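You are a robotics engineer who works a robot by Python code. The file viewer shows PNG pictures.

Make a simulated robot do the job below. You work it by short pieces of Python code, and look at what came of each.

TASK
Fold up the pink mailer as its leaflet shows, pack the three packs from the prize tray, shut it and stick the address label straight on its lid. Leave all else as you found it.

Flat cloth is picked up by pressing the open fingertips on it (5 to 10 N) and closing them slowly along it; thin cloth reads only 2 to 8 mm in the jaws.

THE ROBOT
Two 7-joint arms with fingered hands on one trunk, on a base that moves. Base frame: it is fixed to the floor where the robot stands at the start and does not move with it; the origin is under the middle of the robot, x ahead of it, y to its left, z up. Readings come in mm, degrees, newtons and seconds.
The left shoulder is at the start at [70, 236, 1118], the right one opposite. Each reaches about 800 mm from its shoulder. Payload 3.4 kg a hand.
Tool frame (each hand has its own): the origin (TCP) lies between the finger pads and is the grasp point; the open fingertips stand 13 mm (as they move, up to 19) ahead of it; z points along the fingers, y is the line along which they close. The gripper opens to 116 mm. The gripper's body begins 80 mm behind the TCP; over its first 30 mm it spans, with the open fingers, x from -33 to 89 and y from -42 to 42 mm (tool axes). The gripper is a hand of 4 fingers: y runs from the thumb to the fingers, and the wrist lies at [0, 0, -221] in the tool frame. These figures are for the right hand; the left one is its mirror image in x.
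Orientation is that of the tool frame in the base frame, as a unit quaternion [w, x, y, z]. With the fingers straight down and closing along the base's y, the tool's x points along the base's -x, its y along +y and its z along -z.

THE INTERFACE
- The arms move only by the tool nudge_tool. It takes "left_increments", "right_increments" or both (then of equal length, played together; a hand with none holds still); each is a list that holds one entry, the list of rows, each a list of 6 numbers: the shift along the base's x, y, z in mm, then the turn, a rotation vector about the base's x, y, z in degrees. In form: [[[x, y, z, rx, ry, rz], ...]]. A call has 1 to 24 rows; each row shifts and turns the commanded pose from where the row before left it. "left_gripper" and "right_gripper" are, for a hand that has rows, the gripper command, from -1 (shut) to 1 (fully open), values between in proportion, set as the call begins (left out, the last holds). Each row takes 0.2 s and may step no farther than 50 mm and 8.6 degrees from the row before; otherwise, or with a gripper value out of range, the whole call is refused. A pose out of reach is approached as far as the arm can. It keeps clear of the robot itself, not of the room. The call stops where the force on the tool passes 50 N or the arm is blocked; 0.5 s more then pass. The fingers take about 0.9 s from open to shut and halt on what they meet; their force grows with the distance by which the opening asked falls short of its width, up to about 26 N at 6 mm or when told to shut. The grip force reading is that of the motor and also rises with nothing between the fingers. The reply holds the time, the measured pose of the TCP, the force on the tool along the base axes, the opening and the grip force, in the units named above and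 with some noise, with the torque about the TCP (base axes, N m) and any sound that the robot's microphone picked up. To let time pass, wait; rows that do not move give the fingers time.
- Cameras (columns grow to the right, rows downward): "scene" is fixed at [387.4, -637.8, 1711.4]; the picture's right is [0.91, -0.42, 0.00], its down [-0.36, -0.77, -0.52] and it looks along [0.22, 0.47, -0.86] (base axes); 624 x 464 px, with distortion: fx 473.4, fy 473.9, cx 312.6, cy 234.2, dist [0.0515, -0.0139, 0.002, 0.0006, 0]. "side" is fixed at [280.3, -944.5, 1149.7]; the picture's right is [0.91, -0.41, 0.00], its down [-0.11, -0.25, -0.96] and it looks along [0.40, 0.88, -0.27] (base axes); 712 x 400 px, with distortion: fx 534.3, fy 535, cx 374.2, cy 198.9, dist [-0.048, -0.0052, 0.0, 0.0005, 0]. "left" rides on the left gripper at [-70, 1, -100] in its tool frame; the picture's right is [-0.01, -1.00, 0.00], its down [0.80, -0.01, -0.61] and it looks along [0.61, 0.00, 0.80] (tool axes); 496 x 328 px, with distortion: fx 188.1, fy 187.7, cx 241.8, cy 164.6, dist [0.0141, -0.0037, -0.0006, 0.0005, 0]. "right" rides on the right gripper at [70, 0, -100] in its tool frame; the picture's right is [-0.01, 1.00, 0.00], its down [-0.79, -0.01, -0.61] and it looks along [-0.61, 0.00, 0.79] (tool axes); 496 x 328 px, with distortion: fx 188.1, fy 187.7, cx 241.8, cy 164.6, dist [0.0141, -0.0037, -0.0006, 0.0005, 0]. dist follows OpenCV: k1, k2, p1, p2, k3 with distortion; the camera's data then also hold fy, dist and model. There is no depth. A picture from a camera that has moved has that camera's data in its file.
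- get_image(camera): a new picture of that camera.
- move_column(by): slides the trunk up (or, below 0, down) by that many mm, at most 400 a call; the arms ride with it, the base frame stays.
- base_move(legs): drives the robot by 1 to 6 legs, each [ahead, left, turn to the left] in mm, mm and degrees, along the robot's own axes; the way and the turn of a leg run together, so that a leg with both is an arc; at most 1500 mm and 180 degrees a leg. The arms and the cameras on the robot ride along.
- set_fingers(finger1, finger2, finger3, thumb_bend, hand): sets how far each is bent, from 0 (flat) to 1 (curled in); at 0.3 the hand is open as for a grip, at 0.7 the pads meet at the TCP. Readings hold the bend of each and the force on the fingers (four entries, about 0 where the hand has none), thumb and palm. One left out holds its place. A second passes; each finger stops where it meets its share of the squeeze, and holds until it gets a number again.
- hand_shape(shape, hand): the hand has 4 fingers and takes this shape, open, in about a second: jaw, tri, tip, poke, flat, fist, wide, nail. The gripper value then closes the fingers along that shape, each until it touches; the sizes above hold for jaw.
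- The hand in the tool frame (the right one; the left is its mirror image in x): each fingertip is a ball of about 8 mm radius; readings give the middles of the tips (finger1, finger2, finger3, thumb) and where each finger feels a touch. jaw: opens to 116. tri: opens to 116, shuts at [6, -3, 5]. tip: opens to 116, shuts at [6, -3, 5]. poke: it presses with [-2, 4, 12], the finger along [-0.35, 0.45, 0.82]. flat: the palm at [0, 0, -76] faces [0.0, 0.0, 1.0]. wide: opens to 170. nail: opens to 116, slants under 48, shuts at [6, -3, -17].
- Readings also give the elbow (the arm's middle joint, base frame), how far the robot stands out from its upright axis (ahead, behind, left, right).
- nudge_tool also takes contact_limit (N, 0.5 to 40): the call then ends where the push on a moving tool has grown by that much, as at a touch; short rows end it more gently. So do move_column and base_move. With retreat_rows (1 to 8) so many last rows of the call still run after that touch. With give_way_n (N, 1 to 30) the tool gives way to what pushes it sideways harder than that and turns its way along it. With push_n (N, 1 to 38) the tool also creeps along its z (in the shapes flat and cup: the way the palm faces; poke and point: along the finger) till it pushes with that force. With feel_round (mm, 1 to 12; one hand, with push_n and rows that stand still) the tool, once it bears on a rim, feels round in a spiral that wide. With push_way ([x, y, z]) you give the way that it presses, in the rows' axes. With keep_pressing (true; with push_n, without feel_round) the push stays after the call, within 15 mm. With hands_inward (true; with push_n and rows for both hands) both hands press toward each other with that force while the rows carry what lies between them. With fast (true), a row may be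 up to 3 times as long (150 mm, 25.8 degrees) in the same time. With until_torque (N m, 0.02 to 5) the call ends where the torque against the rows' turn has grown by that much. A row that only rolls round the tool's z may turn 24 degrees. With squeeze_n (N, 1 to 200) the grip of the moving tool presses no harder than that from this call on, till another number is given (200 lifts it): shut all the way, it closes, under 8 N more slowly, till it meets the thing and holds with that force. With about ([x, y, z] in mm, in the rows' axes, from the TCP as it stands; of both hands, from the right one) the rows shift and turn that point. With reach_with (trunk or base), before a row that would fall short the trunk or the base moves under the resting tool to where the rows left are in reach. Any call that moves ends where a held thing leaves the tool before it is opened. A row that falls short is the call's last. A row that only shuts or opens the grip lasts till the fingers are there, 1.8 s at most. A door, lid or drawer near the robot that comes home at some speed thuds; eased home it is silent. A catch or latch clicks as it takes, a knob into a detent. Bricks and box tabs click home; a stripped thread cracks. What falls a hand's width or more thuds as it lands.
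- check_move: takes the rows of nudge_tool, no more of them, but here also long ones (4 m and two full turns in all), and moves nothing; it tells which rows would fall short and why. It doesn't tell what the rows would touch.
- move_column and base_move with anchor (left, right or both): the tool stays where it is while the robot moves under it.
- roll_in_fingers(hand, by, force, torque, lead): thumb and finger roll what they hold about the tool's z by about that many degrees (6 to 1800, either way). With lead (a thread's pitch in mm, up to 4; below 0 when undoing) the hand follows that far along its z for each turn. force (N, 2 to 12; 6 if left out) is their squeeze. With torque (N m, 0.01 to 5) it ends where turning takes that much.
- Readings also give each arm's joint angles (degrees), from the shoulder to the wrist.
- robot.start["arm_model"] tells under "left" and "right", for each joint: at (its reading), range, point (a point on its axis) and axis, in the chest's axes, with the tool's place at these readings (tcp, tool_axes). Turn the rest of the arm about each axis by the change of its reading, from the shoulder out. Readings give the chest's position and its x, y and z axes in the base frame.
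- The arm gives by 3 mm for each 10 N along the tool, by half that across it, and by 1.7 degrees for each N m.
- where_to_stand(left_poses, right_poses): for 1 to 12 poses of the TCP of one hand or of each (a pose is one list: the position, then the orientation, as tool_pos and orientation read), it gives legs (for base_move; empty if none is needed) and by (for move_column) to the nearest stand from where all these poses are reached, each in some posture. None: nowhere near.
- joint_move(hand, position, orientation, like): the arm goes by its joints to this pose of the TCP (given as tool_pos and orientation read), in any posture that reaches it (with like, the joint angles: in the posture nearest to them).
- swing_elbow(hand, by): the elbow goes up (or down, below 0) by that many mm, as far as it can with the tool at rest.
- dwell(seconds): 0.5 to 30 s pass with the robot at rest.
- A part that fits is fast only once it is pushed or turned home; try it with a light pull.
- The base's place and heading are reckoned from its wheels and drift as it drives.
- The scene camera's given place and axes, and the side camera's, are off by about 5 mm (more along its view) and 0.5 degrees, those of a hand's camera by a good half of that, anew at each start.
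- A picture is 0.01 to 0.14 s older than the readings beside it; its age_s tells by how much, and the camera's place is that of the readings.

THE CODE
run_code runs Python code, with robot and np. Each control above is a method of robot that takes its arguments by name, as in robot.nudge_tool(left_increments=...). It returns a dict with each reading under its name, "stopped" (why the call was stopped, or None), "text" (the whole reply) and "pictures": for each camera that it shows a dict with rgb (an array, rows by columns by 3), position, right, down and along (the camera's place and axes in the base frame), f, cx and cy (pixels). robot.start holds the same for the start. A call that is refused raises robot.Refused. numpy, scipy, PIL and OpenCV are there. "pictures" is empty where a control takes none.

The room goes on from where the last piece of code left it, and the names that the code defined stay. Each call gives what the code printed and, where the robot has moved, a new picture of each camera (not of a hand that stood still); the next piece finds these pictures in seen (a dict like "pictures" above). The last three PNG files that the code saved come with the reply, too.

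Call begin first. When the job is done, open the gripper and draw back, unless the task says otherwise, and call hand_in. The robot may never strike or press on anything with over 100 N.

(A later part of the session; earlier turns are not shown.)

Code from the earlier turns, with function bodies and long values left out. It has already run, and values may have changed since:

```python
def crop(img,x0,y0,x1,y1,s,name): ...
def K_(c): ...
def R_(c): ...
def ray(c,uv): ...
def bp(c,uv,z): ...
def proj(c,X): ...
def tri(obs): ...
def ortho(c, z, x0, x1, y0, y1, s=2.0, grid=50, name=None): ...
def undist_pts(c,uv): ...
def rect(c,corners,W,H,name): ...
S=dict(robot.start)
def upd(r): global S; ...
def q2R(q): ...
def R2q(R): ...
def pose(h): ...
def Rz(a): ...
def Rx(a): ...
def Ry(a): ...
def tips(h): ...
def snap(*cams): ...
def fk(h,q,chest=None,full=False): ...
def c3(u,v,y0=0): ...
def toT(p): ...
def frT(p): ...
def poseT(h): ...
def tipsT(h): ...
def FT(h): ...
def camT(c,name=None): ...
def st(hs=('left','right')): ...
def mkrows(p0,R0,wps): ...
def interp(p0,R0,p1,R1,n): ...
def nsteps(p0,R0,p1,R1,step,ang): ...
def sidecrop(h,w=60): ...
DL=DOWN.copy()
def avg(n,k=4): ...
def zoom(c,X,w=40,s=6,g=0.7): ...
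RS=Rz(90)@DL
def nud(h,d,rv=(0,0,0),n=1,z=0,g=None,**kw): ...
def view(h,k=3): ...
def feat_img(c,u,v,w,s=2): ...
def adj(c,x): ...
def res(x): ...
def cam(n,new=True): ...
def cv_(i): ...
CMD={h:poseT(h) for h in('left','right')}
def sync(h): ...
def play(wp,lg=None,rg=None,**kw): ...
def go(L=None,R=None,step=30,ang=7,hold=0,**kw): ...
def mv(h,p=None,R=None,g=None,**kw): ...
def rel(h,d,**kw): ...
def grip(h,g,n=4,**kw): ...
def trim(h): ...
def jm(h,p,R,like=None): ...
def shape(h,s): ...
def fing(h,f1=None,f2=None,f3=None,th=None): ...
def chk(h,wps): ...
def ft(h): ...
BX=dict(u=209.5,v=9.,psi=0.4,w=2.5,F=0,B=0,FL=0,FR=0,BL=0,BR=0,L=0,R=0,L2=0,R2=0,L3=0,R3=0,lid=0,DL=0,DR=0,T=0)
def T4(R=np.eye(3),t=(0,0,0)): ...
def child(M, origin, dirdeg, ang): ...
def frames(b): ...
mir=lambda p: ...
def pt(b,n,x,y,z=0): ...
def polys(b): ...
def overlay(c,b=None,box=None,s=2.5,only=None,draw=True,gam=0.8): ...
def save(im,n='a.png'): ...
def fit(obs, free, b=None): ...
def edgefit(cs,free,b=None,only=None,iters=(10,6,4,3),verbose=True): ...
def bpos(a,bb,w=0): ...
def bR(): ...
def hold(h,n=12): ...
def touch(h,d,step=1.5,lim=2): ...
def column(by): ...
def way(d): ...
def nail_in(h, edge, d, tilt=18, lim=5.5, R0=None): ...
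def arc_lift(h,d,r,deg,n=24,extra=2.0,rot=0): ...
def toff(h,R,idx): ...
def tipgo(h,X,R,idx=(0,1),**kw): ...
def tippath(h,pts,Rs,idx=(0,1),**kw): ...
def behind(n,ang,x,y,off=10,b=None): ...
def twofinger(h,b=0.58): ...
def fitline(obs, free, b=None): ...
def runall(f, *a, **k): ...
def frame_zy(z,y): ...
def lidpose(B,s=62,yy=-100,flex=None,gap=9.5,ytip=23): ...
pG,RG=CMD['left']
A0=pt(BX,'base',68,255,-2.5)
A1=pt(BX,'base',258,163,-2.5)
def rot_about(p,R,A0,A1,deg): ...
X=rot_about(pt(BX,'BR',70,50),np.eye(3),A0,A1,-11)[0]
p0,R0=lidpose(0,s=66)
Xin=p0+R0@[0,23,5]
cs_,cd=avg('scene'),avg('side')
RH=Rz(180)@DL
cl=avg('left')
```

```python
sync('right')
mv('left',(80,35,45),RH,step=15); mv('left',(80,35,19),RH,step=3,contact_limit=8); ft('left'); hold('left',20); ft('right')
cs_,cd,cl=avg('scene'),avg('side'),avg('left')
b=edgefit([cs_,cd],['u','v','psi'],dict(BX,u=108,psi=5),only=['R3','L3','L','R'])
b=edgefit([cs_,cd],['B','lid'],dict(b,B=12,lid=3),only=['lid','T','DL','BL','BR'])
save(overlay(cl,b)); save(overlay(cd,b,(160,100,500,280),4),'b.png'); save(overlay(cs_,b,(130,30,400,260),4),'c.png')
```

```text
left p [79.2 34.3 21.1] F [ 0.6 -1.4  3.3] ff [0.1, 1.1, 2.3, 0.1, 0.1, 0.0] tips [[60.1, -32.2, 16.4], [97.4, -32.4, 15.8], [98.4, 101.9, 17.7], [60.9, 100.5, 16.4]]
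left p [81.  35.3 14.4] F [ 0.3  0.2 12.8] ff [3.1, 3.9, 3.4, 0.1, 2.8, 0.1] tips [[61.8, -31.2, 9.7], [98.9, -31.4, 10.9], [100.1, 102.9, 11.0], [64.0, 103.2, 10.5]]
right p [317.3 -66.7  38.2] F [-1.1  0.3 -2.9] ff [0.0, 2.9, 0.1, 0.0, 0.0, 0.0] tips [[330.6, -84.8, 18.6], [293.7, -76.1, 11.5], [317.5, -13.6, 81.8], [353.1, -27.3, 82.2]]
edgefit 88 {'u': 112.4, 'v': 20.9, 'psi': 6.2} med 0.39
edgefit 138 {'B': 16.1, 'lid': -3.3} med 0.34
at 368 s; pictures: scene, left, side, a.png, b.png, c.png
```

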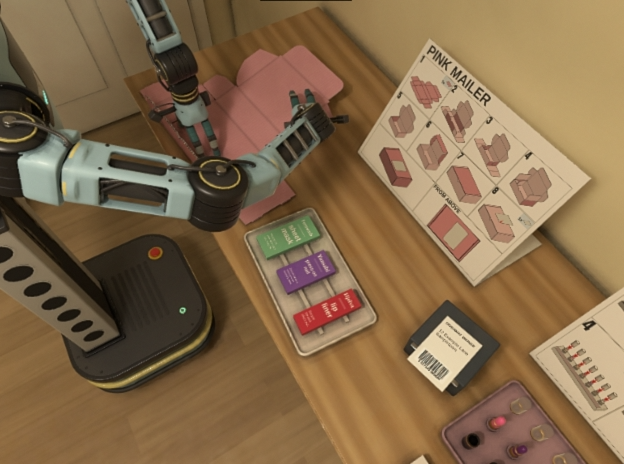

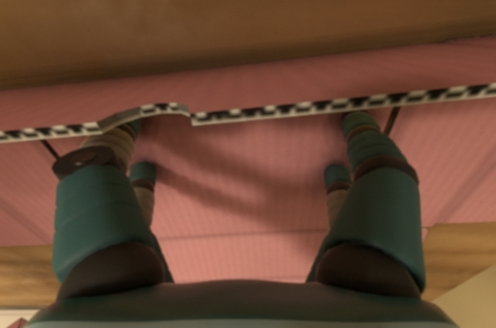

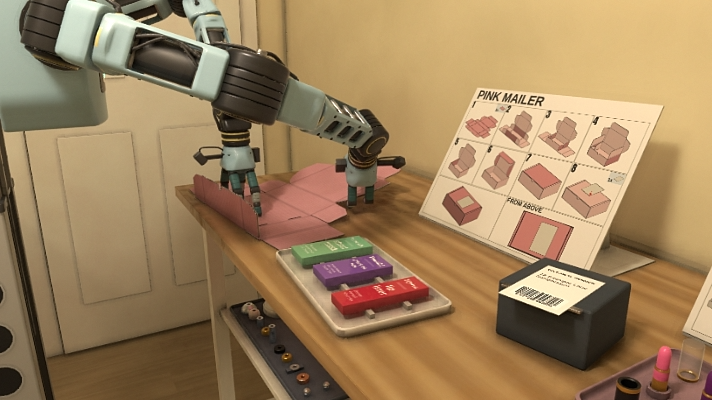

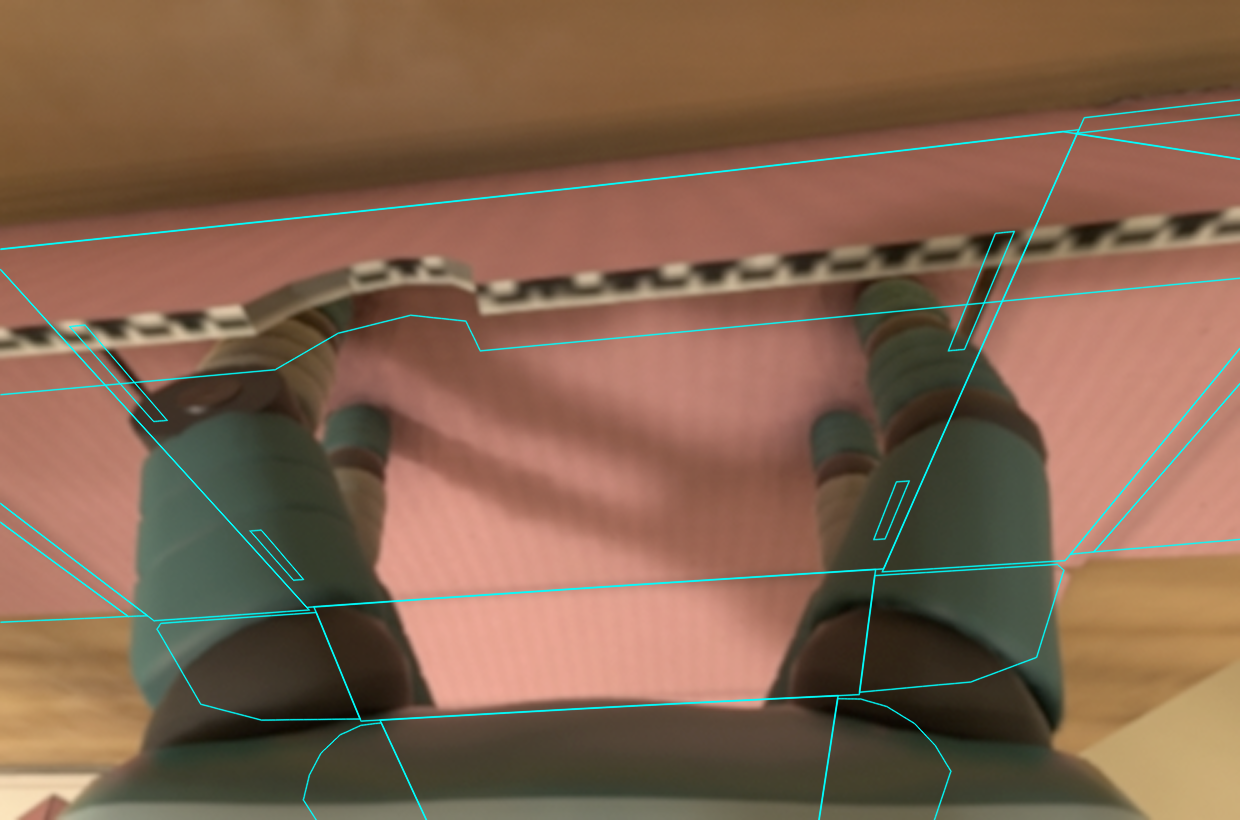

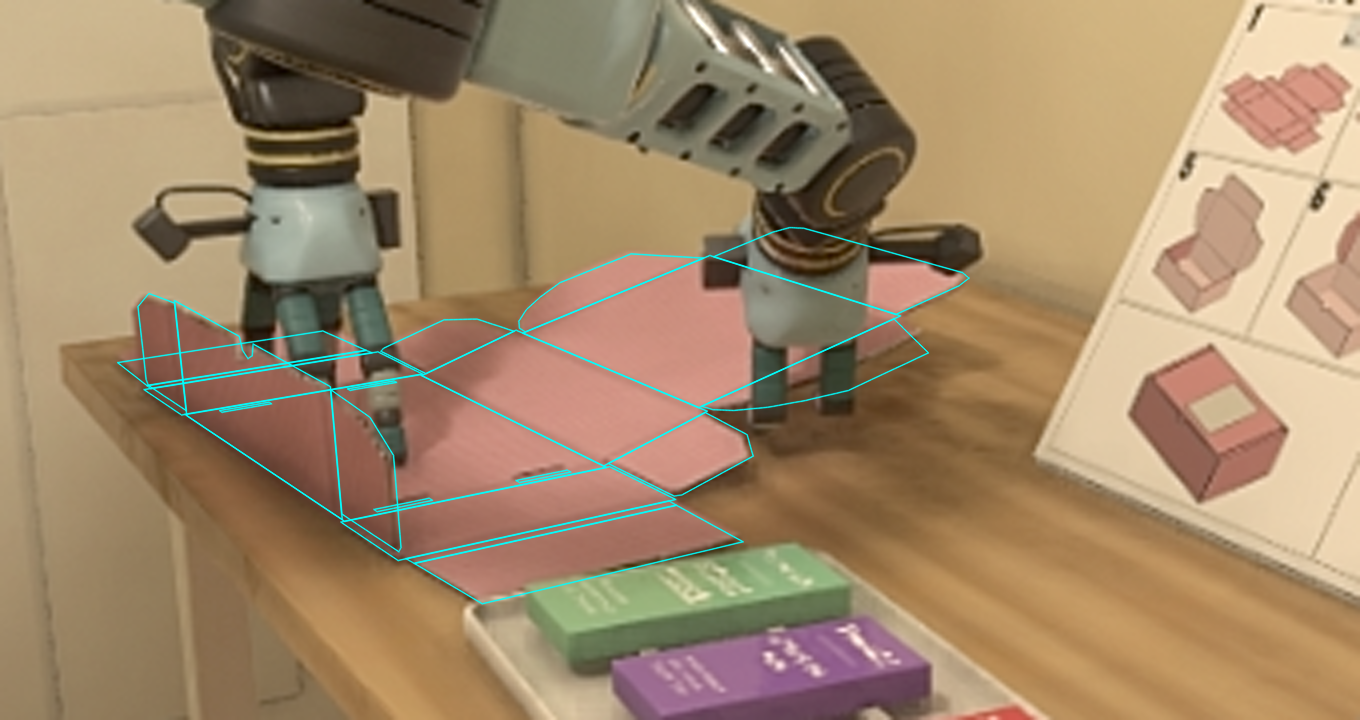

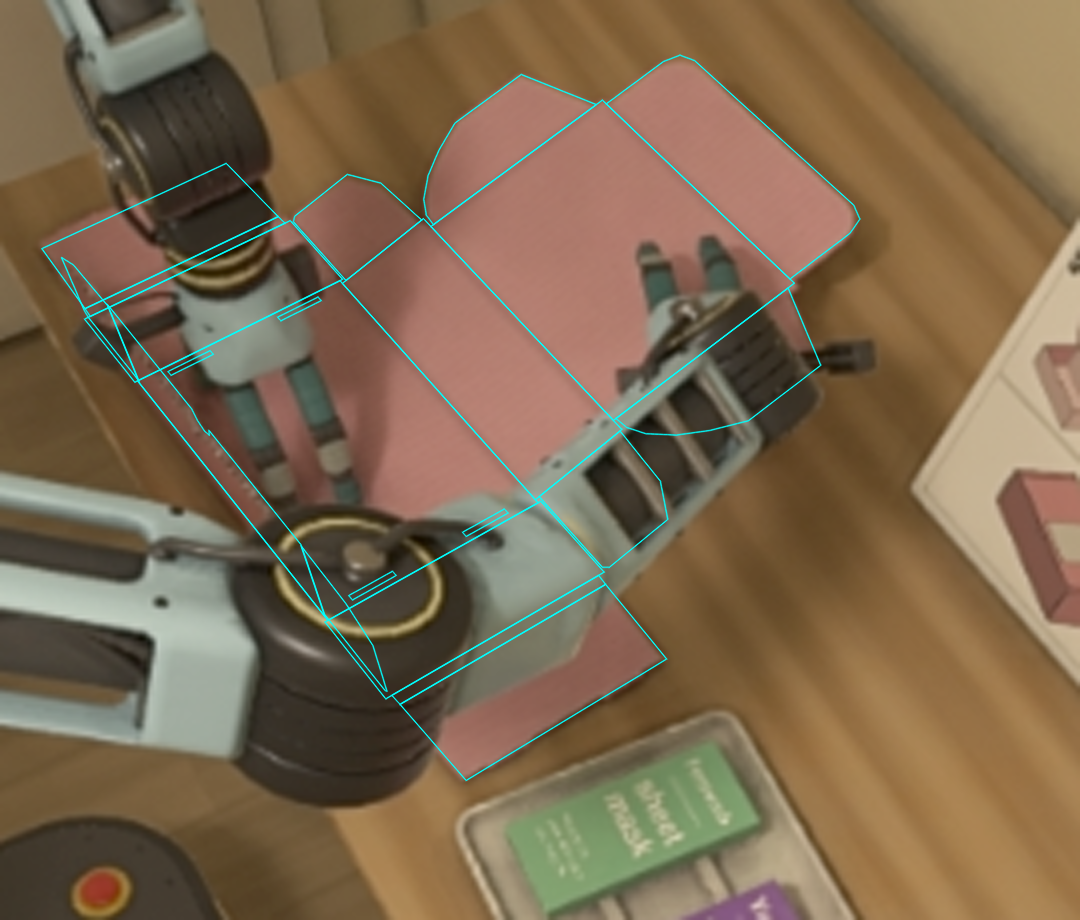

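```python
BX.update(u=111.5,v=22,psi=6.0)
play({'left':[CMD['left']]*8},push_n=22,keep_pressing=True); ft('left')
def Bpath(Bs,**k): return [lidpose(B,s=60,yy=-96,**k) for B in Bs]
wp=Bpath([14]); print(wp[0][0]-CMD['right'][0])
print(chk('right',Bpath([14,25,40,55,70,85,95])))
mv('right',*wp[0],step=5,ang=3); ft('right')
for B0,B1 in((14,35),(35,60)):
    play({'right':Bpath(np.linspace(B0,B1,12)[1:].tolist()+[B1]*2)}); ft('right'); print('  L',FT('left'))
cs_,cd=avg('scene'),avg('side')
b=edgefit([cs_,cd],['B','lid'],dict(BX,B=58,lid=15),only=['lid','T','DL','BL','BR'])
save(overlay(cd,b,(160,50,500,280),4),'b.png'); save(overlay(cs_,b,(130,0,400,260),4),'c.png')
```

```text
left p [81.1 34.3 12.5] F [-0.6  2.  22.9] ff [4.2, 7.2, 4.5, 0.0, 6.4, 0.0] tips [[62.0, -33.2, 8.3], [99.6, -32.4, 7.7], [100.5, 99.8, 7.9], [63.6, 100.4, 8.2]]
[-6.4 26.6 11.3]
every row is in reach
right fingertips at the last pose, as now bent (base frame): [[568.0, 119.0, 945.0], [592.0, 101.0, 919.0], [503.0, 84.0, 882.0], [487.0, 105.0, 910.0]]
right p [312.2 -43.5  50.5] F [ 1.6 -7.  -2.3] ff [6.9, 0.0, 0.0, 0.1, 0.0, 0.0] tips [[336.5, -52.8, 41.2], [303.6, -60.9, 20.5], [276.6, 3.7, 85.5], [312.2, 5.7, 98.9]]
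right p [276.2 -51.3  94.4] F [ 3.4 -5.5 -1.2] ff [6.6, 0.0, 0.0, 0.1, 0.0, 0.0] tips [[305.2, -49.0, 96.2], [289.9, -68.0, 66.0], [213.4, -25.0, 103.8], [234.9, -10.3, 131.6]]
  L [ 2.2  6.2 21.9]
right p [228.9 -58.6 122.2] F [ 2.7 -2.  -0.7] ff [3.5, 0.0, 0.0, 0.0, 0.1, 0.0] tips [[251.7, -49.4, 135.2], [256.0, -71.2, 102.6], [162.8, -50.1, 105.4], [167.9, -30.0, 137.4]]
  L [-0.6  4.1 21.6]
edgefit 55 {'B': 60.4, 'lid': 17.0} med 1.04
at 379 s; pictures: scene, right, side, b.png, c.png
```

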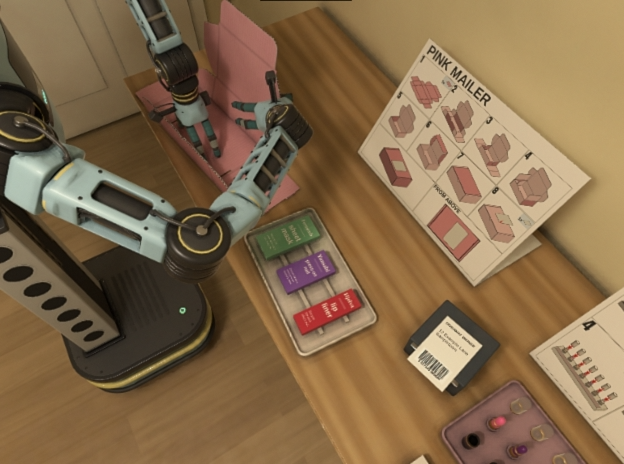

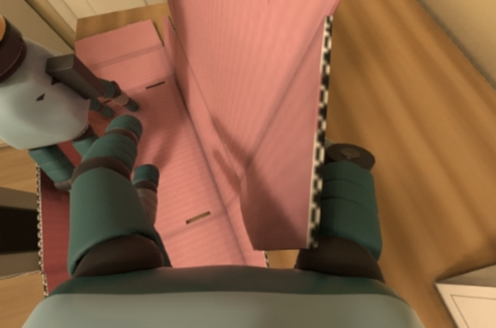

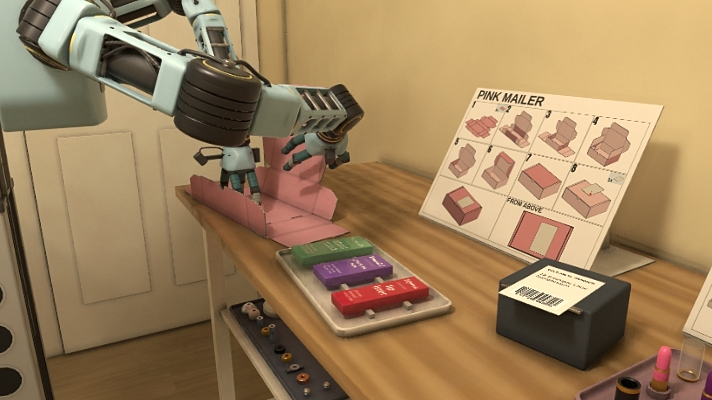

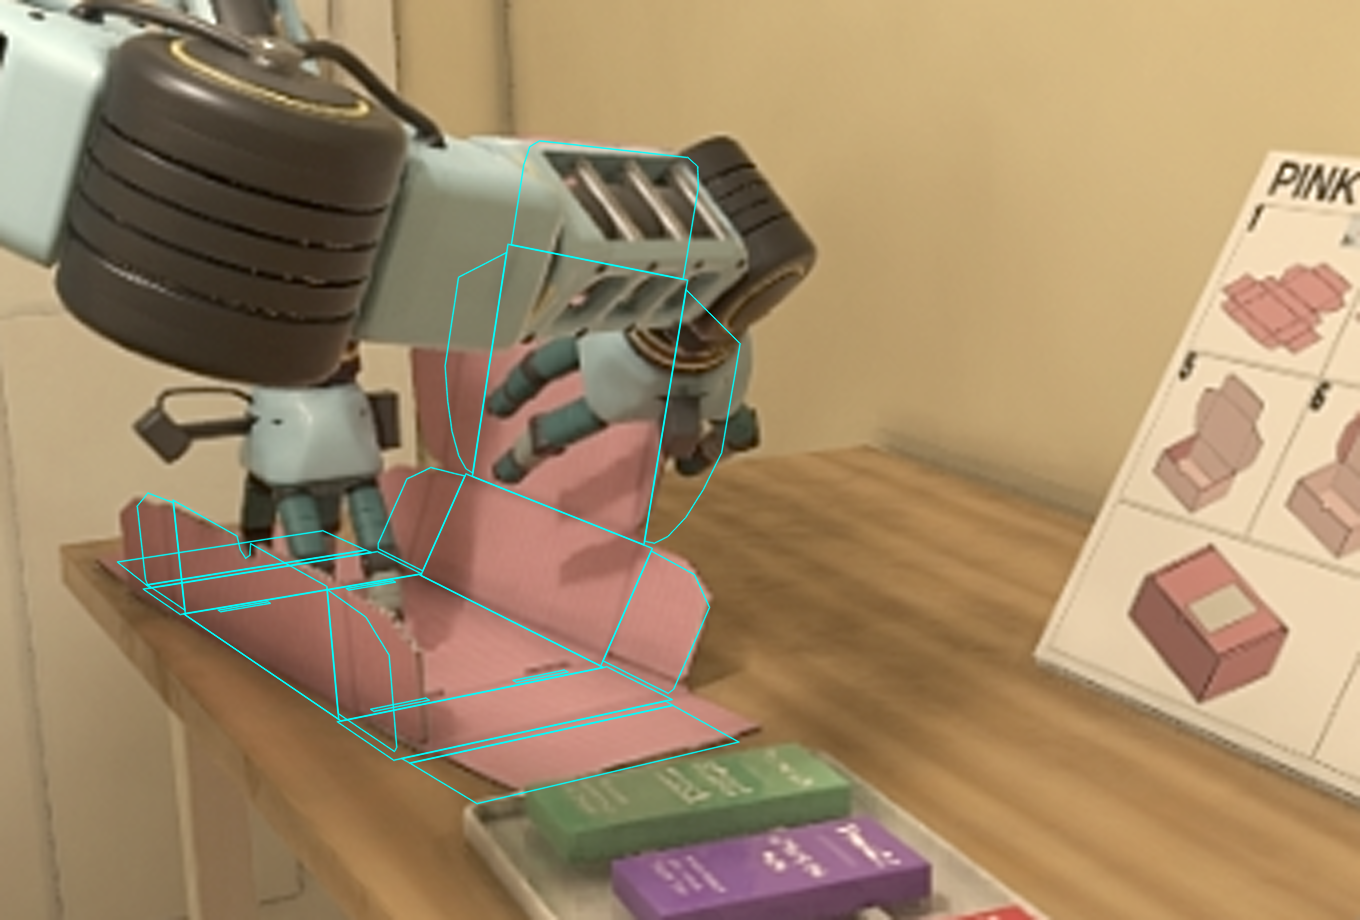

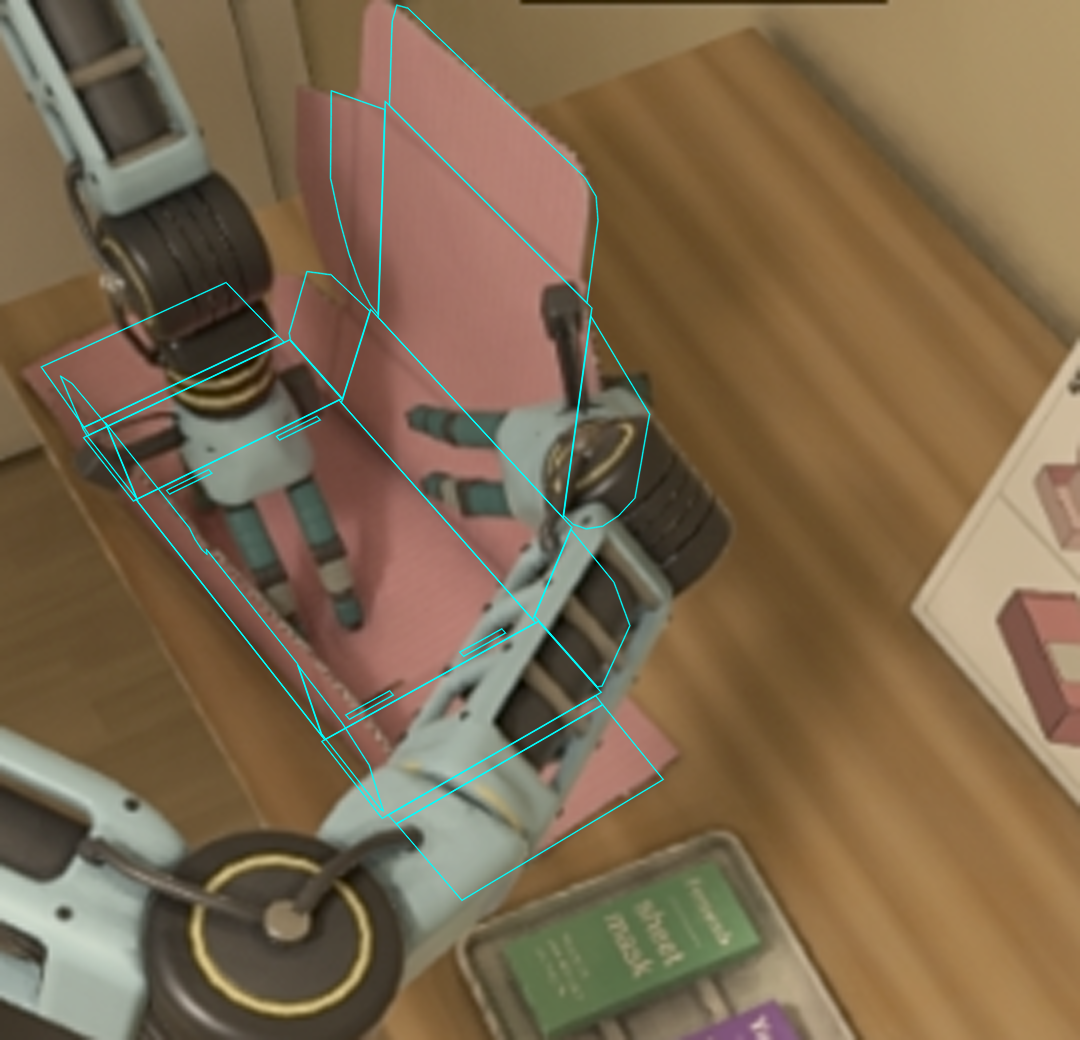

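```python
cl=avg('left')
b=edgefit([cs_,cd],['u','v','psi'],dict(BX,u=113,v=23,psi=11,B=60,lid=17),only=['R3','L3'])
b=edgefit([cs_,cd],['B','lid'],b,only=['lid','T','DL','BL','BR'])
save(overlay(cl,b)); save(overlay(cd,b,(160,50,500,280),4),'b.png'); save(overlay(cs_,b,(130,0,400,260),4),'c.png')
```

```text
edgefit 62 {'u': 115.0, 'v': 25.1, 'psi': 9.9} med 0.39
edgefit 93 {'B': 71.1, 'lid': 4.8} med 0.35
at 379 s; pictures: a.png, b.png, c.png
```

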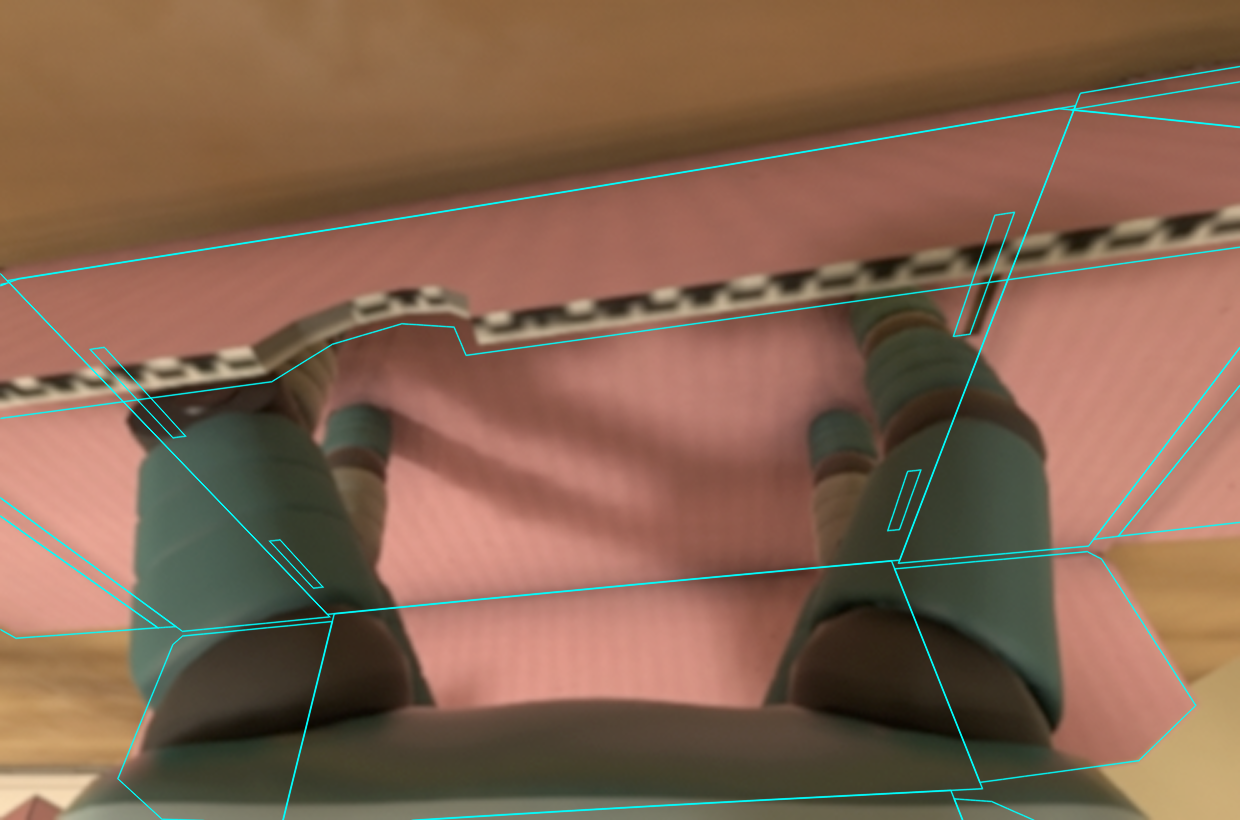

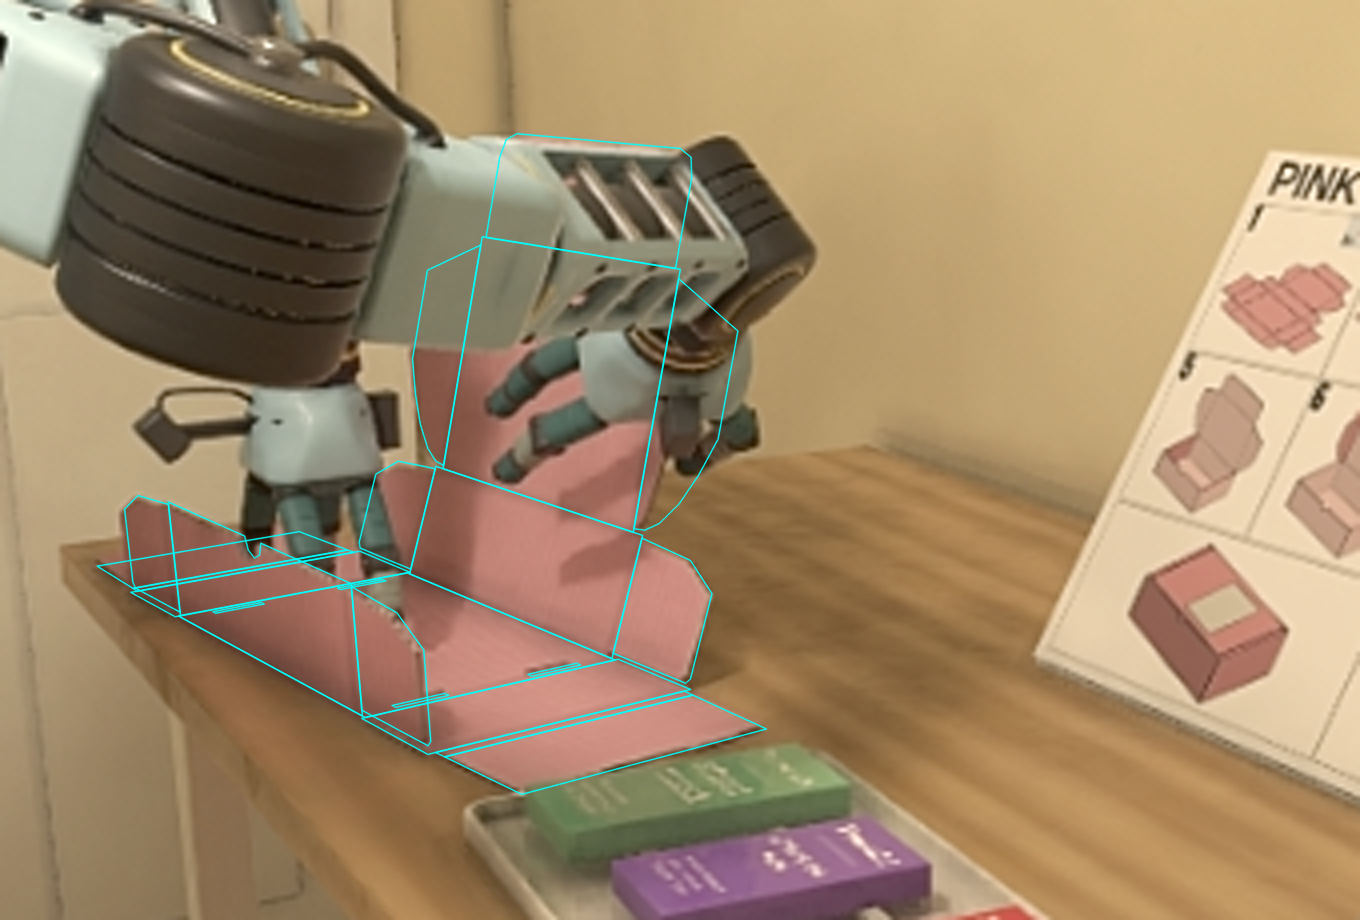

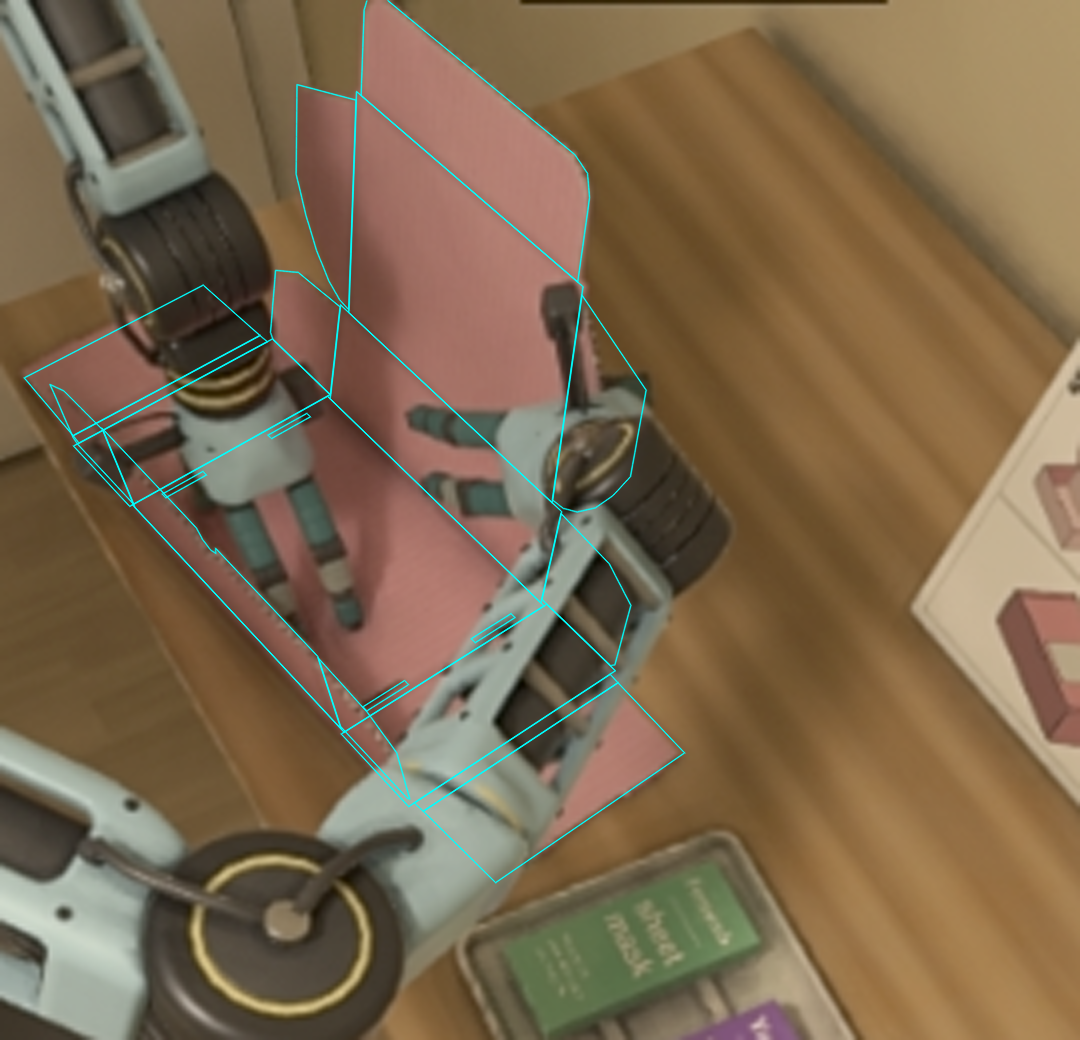

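```python
BX.update(b)
def hinge(n,b=None):
    b=b or BX; return pt(b,n,0,0),pt(b,n,0,-1)
def swing(h,n,deg,step=2.5,hold=2,**kw):
    H0,H1=hinge(n); p,R=CMD[h]; k=int(np.ceil(abs(deg)/step))
    wp=[rot_about(p,R,H0,H1,a) for a in np.linspace(0,deg,k+1)[1:]]
    return wp+[wp[-1]]*hold
wp=swing('right','B',27); print(CMD['right'][0],wp[-1][0]); print(chk('right',swing('right','B',60,step=6,hold=0)))
play({'right':wp}); ft('right'); st()
cs_,cd,cl=avg('scene'),avg('side'),avg('left')
b=edgefit([cs_,cd],['u','v','psi'],dict(BX,B=97,lid=6),only=['R3','L3'])
b=edgefit([cs_,cd],['B','lid'],b,only=['lid','T','DL','BL','BR'])
save(overlay(cd,b,(160,50,500,280),4),'b.png'); save(overlay(cs_,b,(130,0,400,260),4),'c.png')
```

```text
[227.8 -59.1 121. ] [172.3 -68.7 118.7]
right hand would fall short: row 5, 6, 7, 8, 9, 10 (row 5: joint 7 at its end (1 is at the shoulder); short by 3.0 mm and 2.0 degrees; another posture of the arm reaches the last pose; with reach_with the robot looks for a place from which the rows are in reach)
right fingertips at the last pose, as now bent (base frame): [[516.0, 98.0, 910.0], [550.0, 85.0, 895.0], [495.0, 107.0, 819.0], [468.0, 119.0, 842.0]]
right p [172.6 -68.6 119.8] F [0.7 0.1 0.7] ff [1.0, 0.0, 0.0, 0.1, 0.0, 0.1] tips [[185.2, -60.8, 141.6], [205.8, -80.2, 113.5], [120.8, -57.8, 76.0], [110.8, -40.1, 108.2]]
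left p [81.3 37.4 13.2] z [0.0, -0.0, -1.0] y [0.0, -1.0, 0.0] F [ 0.7  3.3 21.2] w 115.7 ff [5.9, 5.4, 5.8, 0.0, 4.5, 0.0] 
   q [116.3, -7.5, -142.5, 102.8, -62.6, 34.3, 172.9] elb [ 29.2 213.8 477.2]
right p [172.6 -68.6 119.8] z [0.38, 0.86, -0.36] y [0.89, -0.23, 0.39] F [0.7 0.1 0.7] w 68.8 ff [1.0, 0.0, 0.0, 0.1, 0.0, 0.1] 
   q [8.2, 52.5, -27.3, 113.9, -78.6, 37.9, -172.1] elb [-173.3 -415.5  207.3]
edgefit 65 {'u': 114.1, 'v': 24.7, 'psi': 9.9} med 0.62
edgefit 95 {'B': 98.8, 'lid': 5.2} med 0.62
at 382 s; pictures: scene, right, side, b.png, c.png
```

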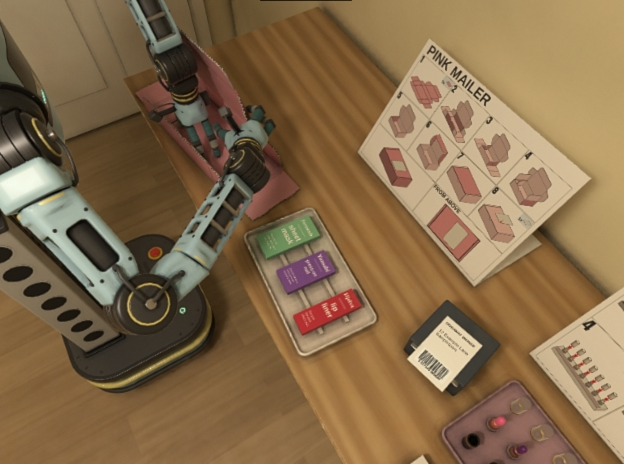

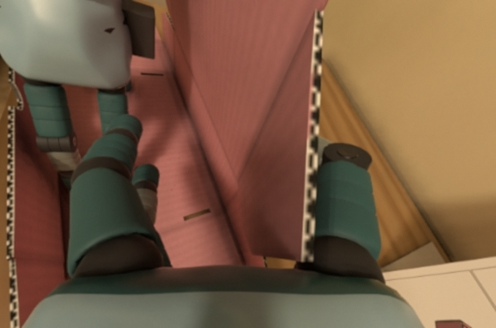

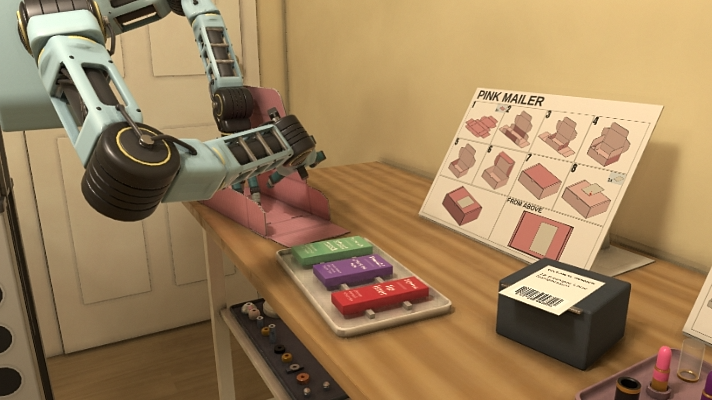

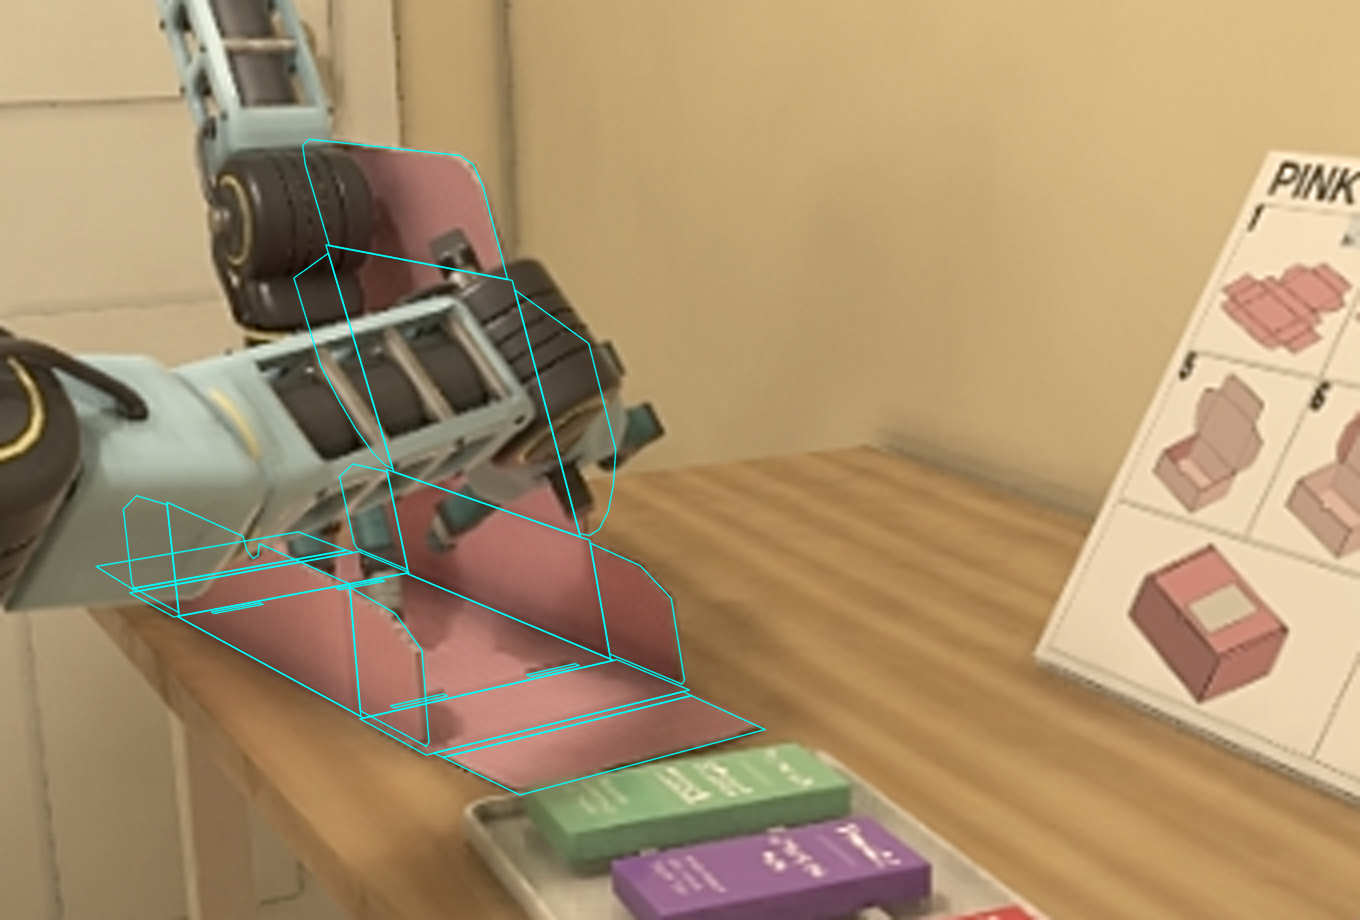

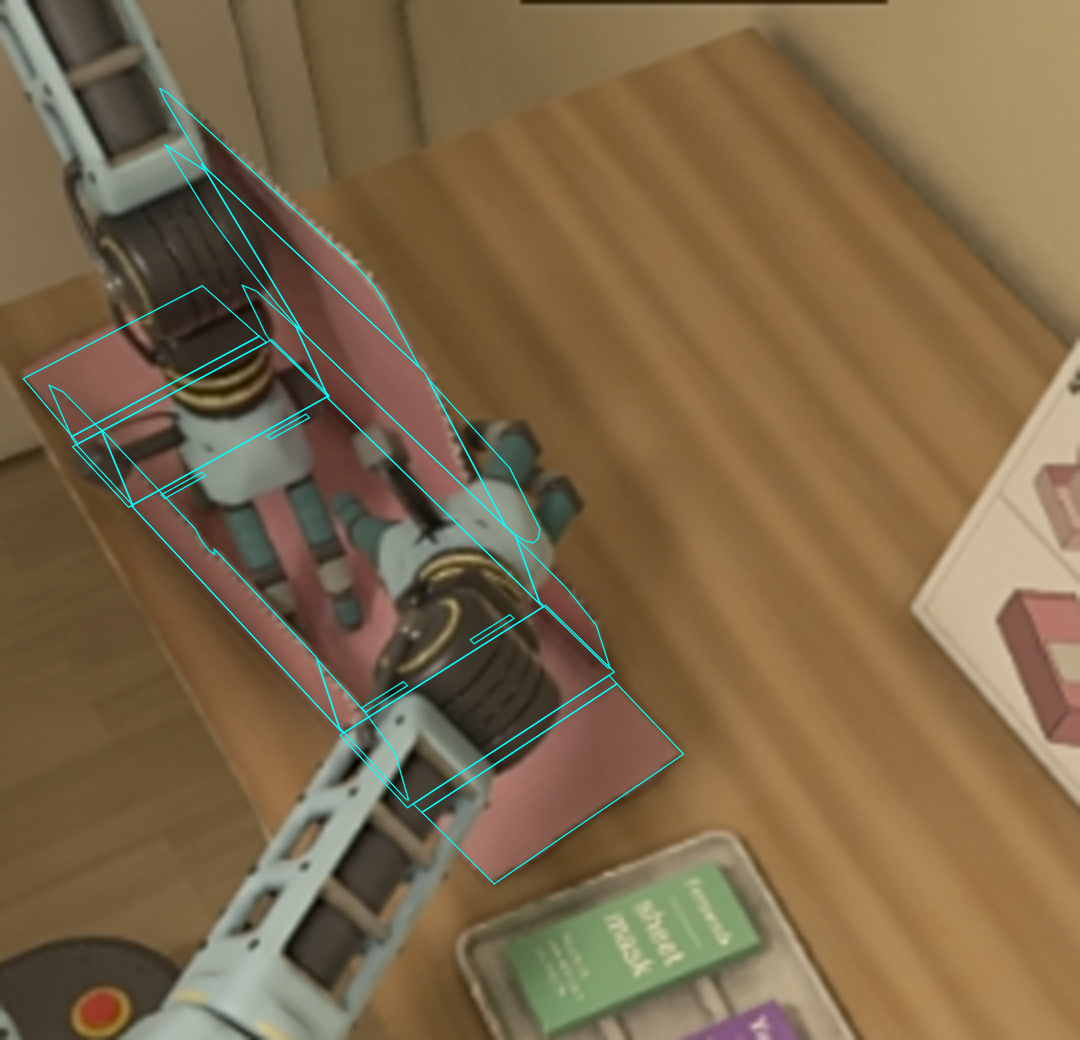

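```python
BX.update(u=114.5,v=25,psi=9.9)
wp=swing('right','B',-38,step=3); r=play({'right':wp})
if r['stopped']: print(CMD['right'][0],wp[-1][0]); runall(mv,'right',*wp[-1],step=6,ang=3)
ft('right')
sync('left'); runall(mv,'left',CMD['left'][0]+[0,0,30],step=10); trim('left')
mv('left',(80,60,125),RH); mv('left',(76,150,130),Rz(-45)@RH); mv('left',bpos(0,224,125),bR()@RS,g=0.55); trim('left')
cs_,cd,cl=avg('scene'),avg('side'),avg('left')
b=edgefit([cs_,cd,cl],['u','v','psi'],dict(BX,B=62,lid=2),only=['R3','L3'])
b=edgefit([cs_,cd,cl],['B','lid'],b,only=['lid','T','DL','BL','BR']); BX.update(b)
save(overlay(cl,b)); save(overlay(cs_,b,(130,0,400,260),4),'c.png'); st()
```

```text
right p [248.6 -55.4 114.4] F [ 0.3 -0.   1.1] ff [0.1, 0.0, 0.0, 0.0, 0.0, 0.0] tips [[270.7, -45.8, 123.6], [271.8, -68.6, 90.6], [180.5, -47.9, 109.9], [191.2, -26.5, 139.6]]
  off by left [-0.9  0.3 -8.6]
trim left [-1.   0.2 -8.7] [ 0.1  0.2 -0.5]
trim left [ 0.9 -0.3  0.7] [ 0.1  0.6 -0. ]
edgefit 138 {'u': 112.1, 'v': 26.9, 'psi': 9.0} med 0.39
edgefit 124 {'B': 67.9, 'lid': -1.6} med 0.14
left p [ 76.9 245.4 125.7] z [-0.01, 0.0, -1.0] y [-0.99, -0.17, 0.01] F [ 0.3 -0.4  0. ] w 88.4 ff [0.0, 0.1, 0.1, 0.0, 0.0, 0.0] 
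   q [116.0, 61.4, -124.5, 129.4, -87.2, 73.8, 73.9] elb [-74.7 496.3 432.4]
right p [250.1 -53.6 113.4] z [0.05, 0.8, -0.6] y [0.96, -0.21, -0.2] F [1.5 0.4 0.5] w 68.8 ff [0.4, 0.1, 0.0, 0.0, 0.0, 0.1] 
   q [44.1, 35.8, -43.1, 80.7, -81.2, 70.4, -140.4] elb [ -44.4 -351.5  227.5]
at 393 s; pictures: scene, right, left, side, a.png, c.png
```

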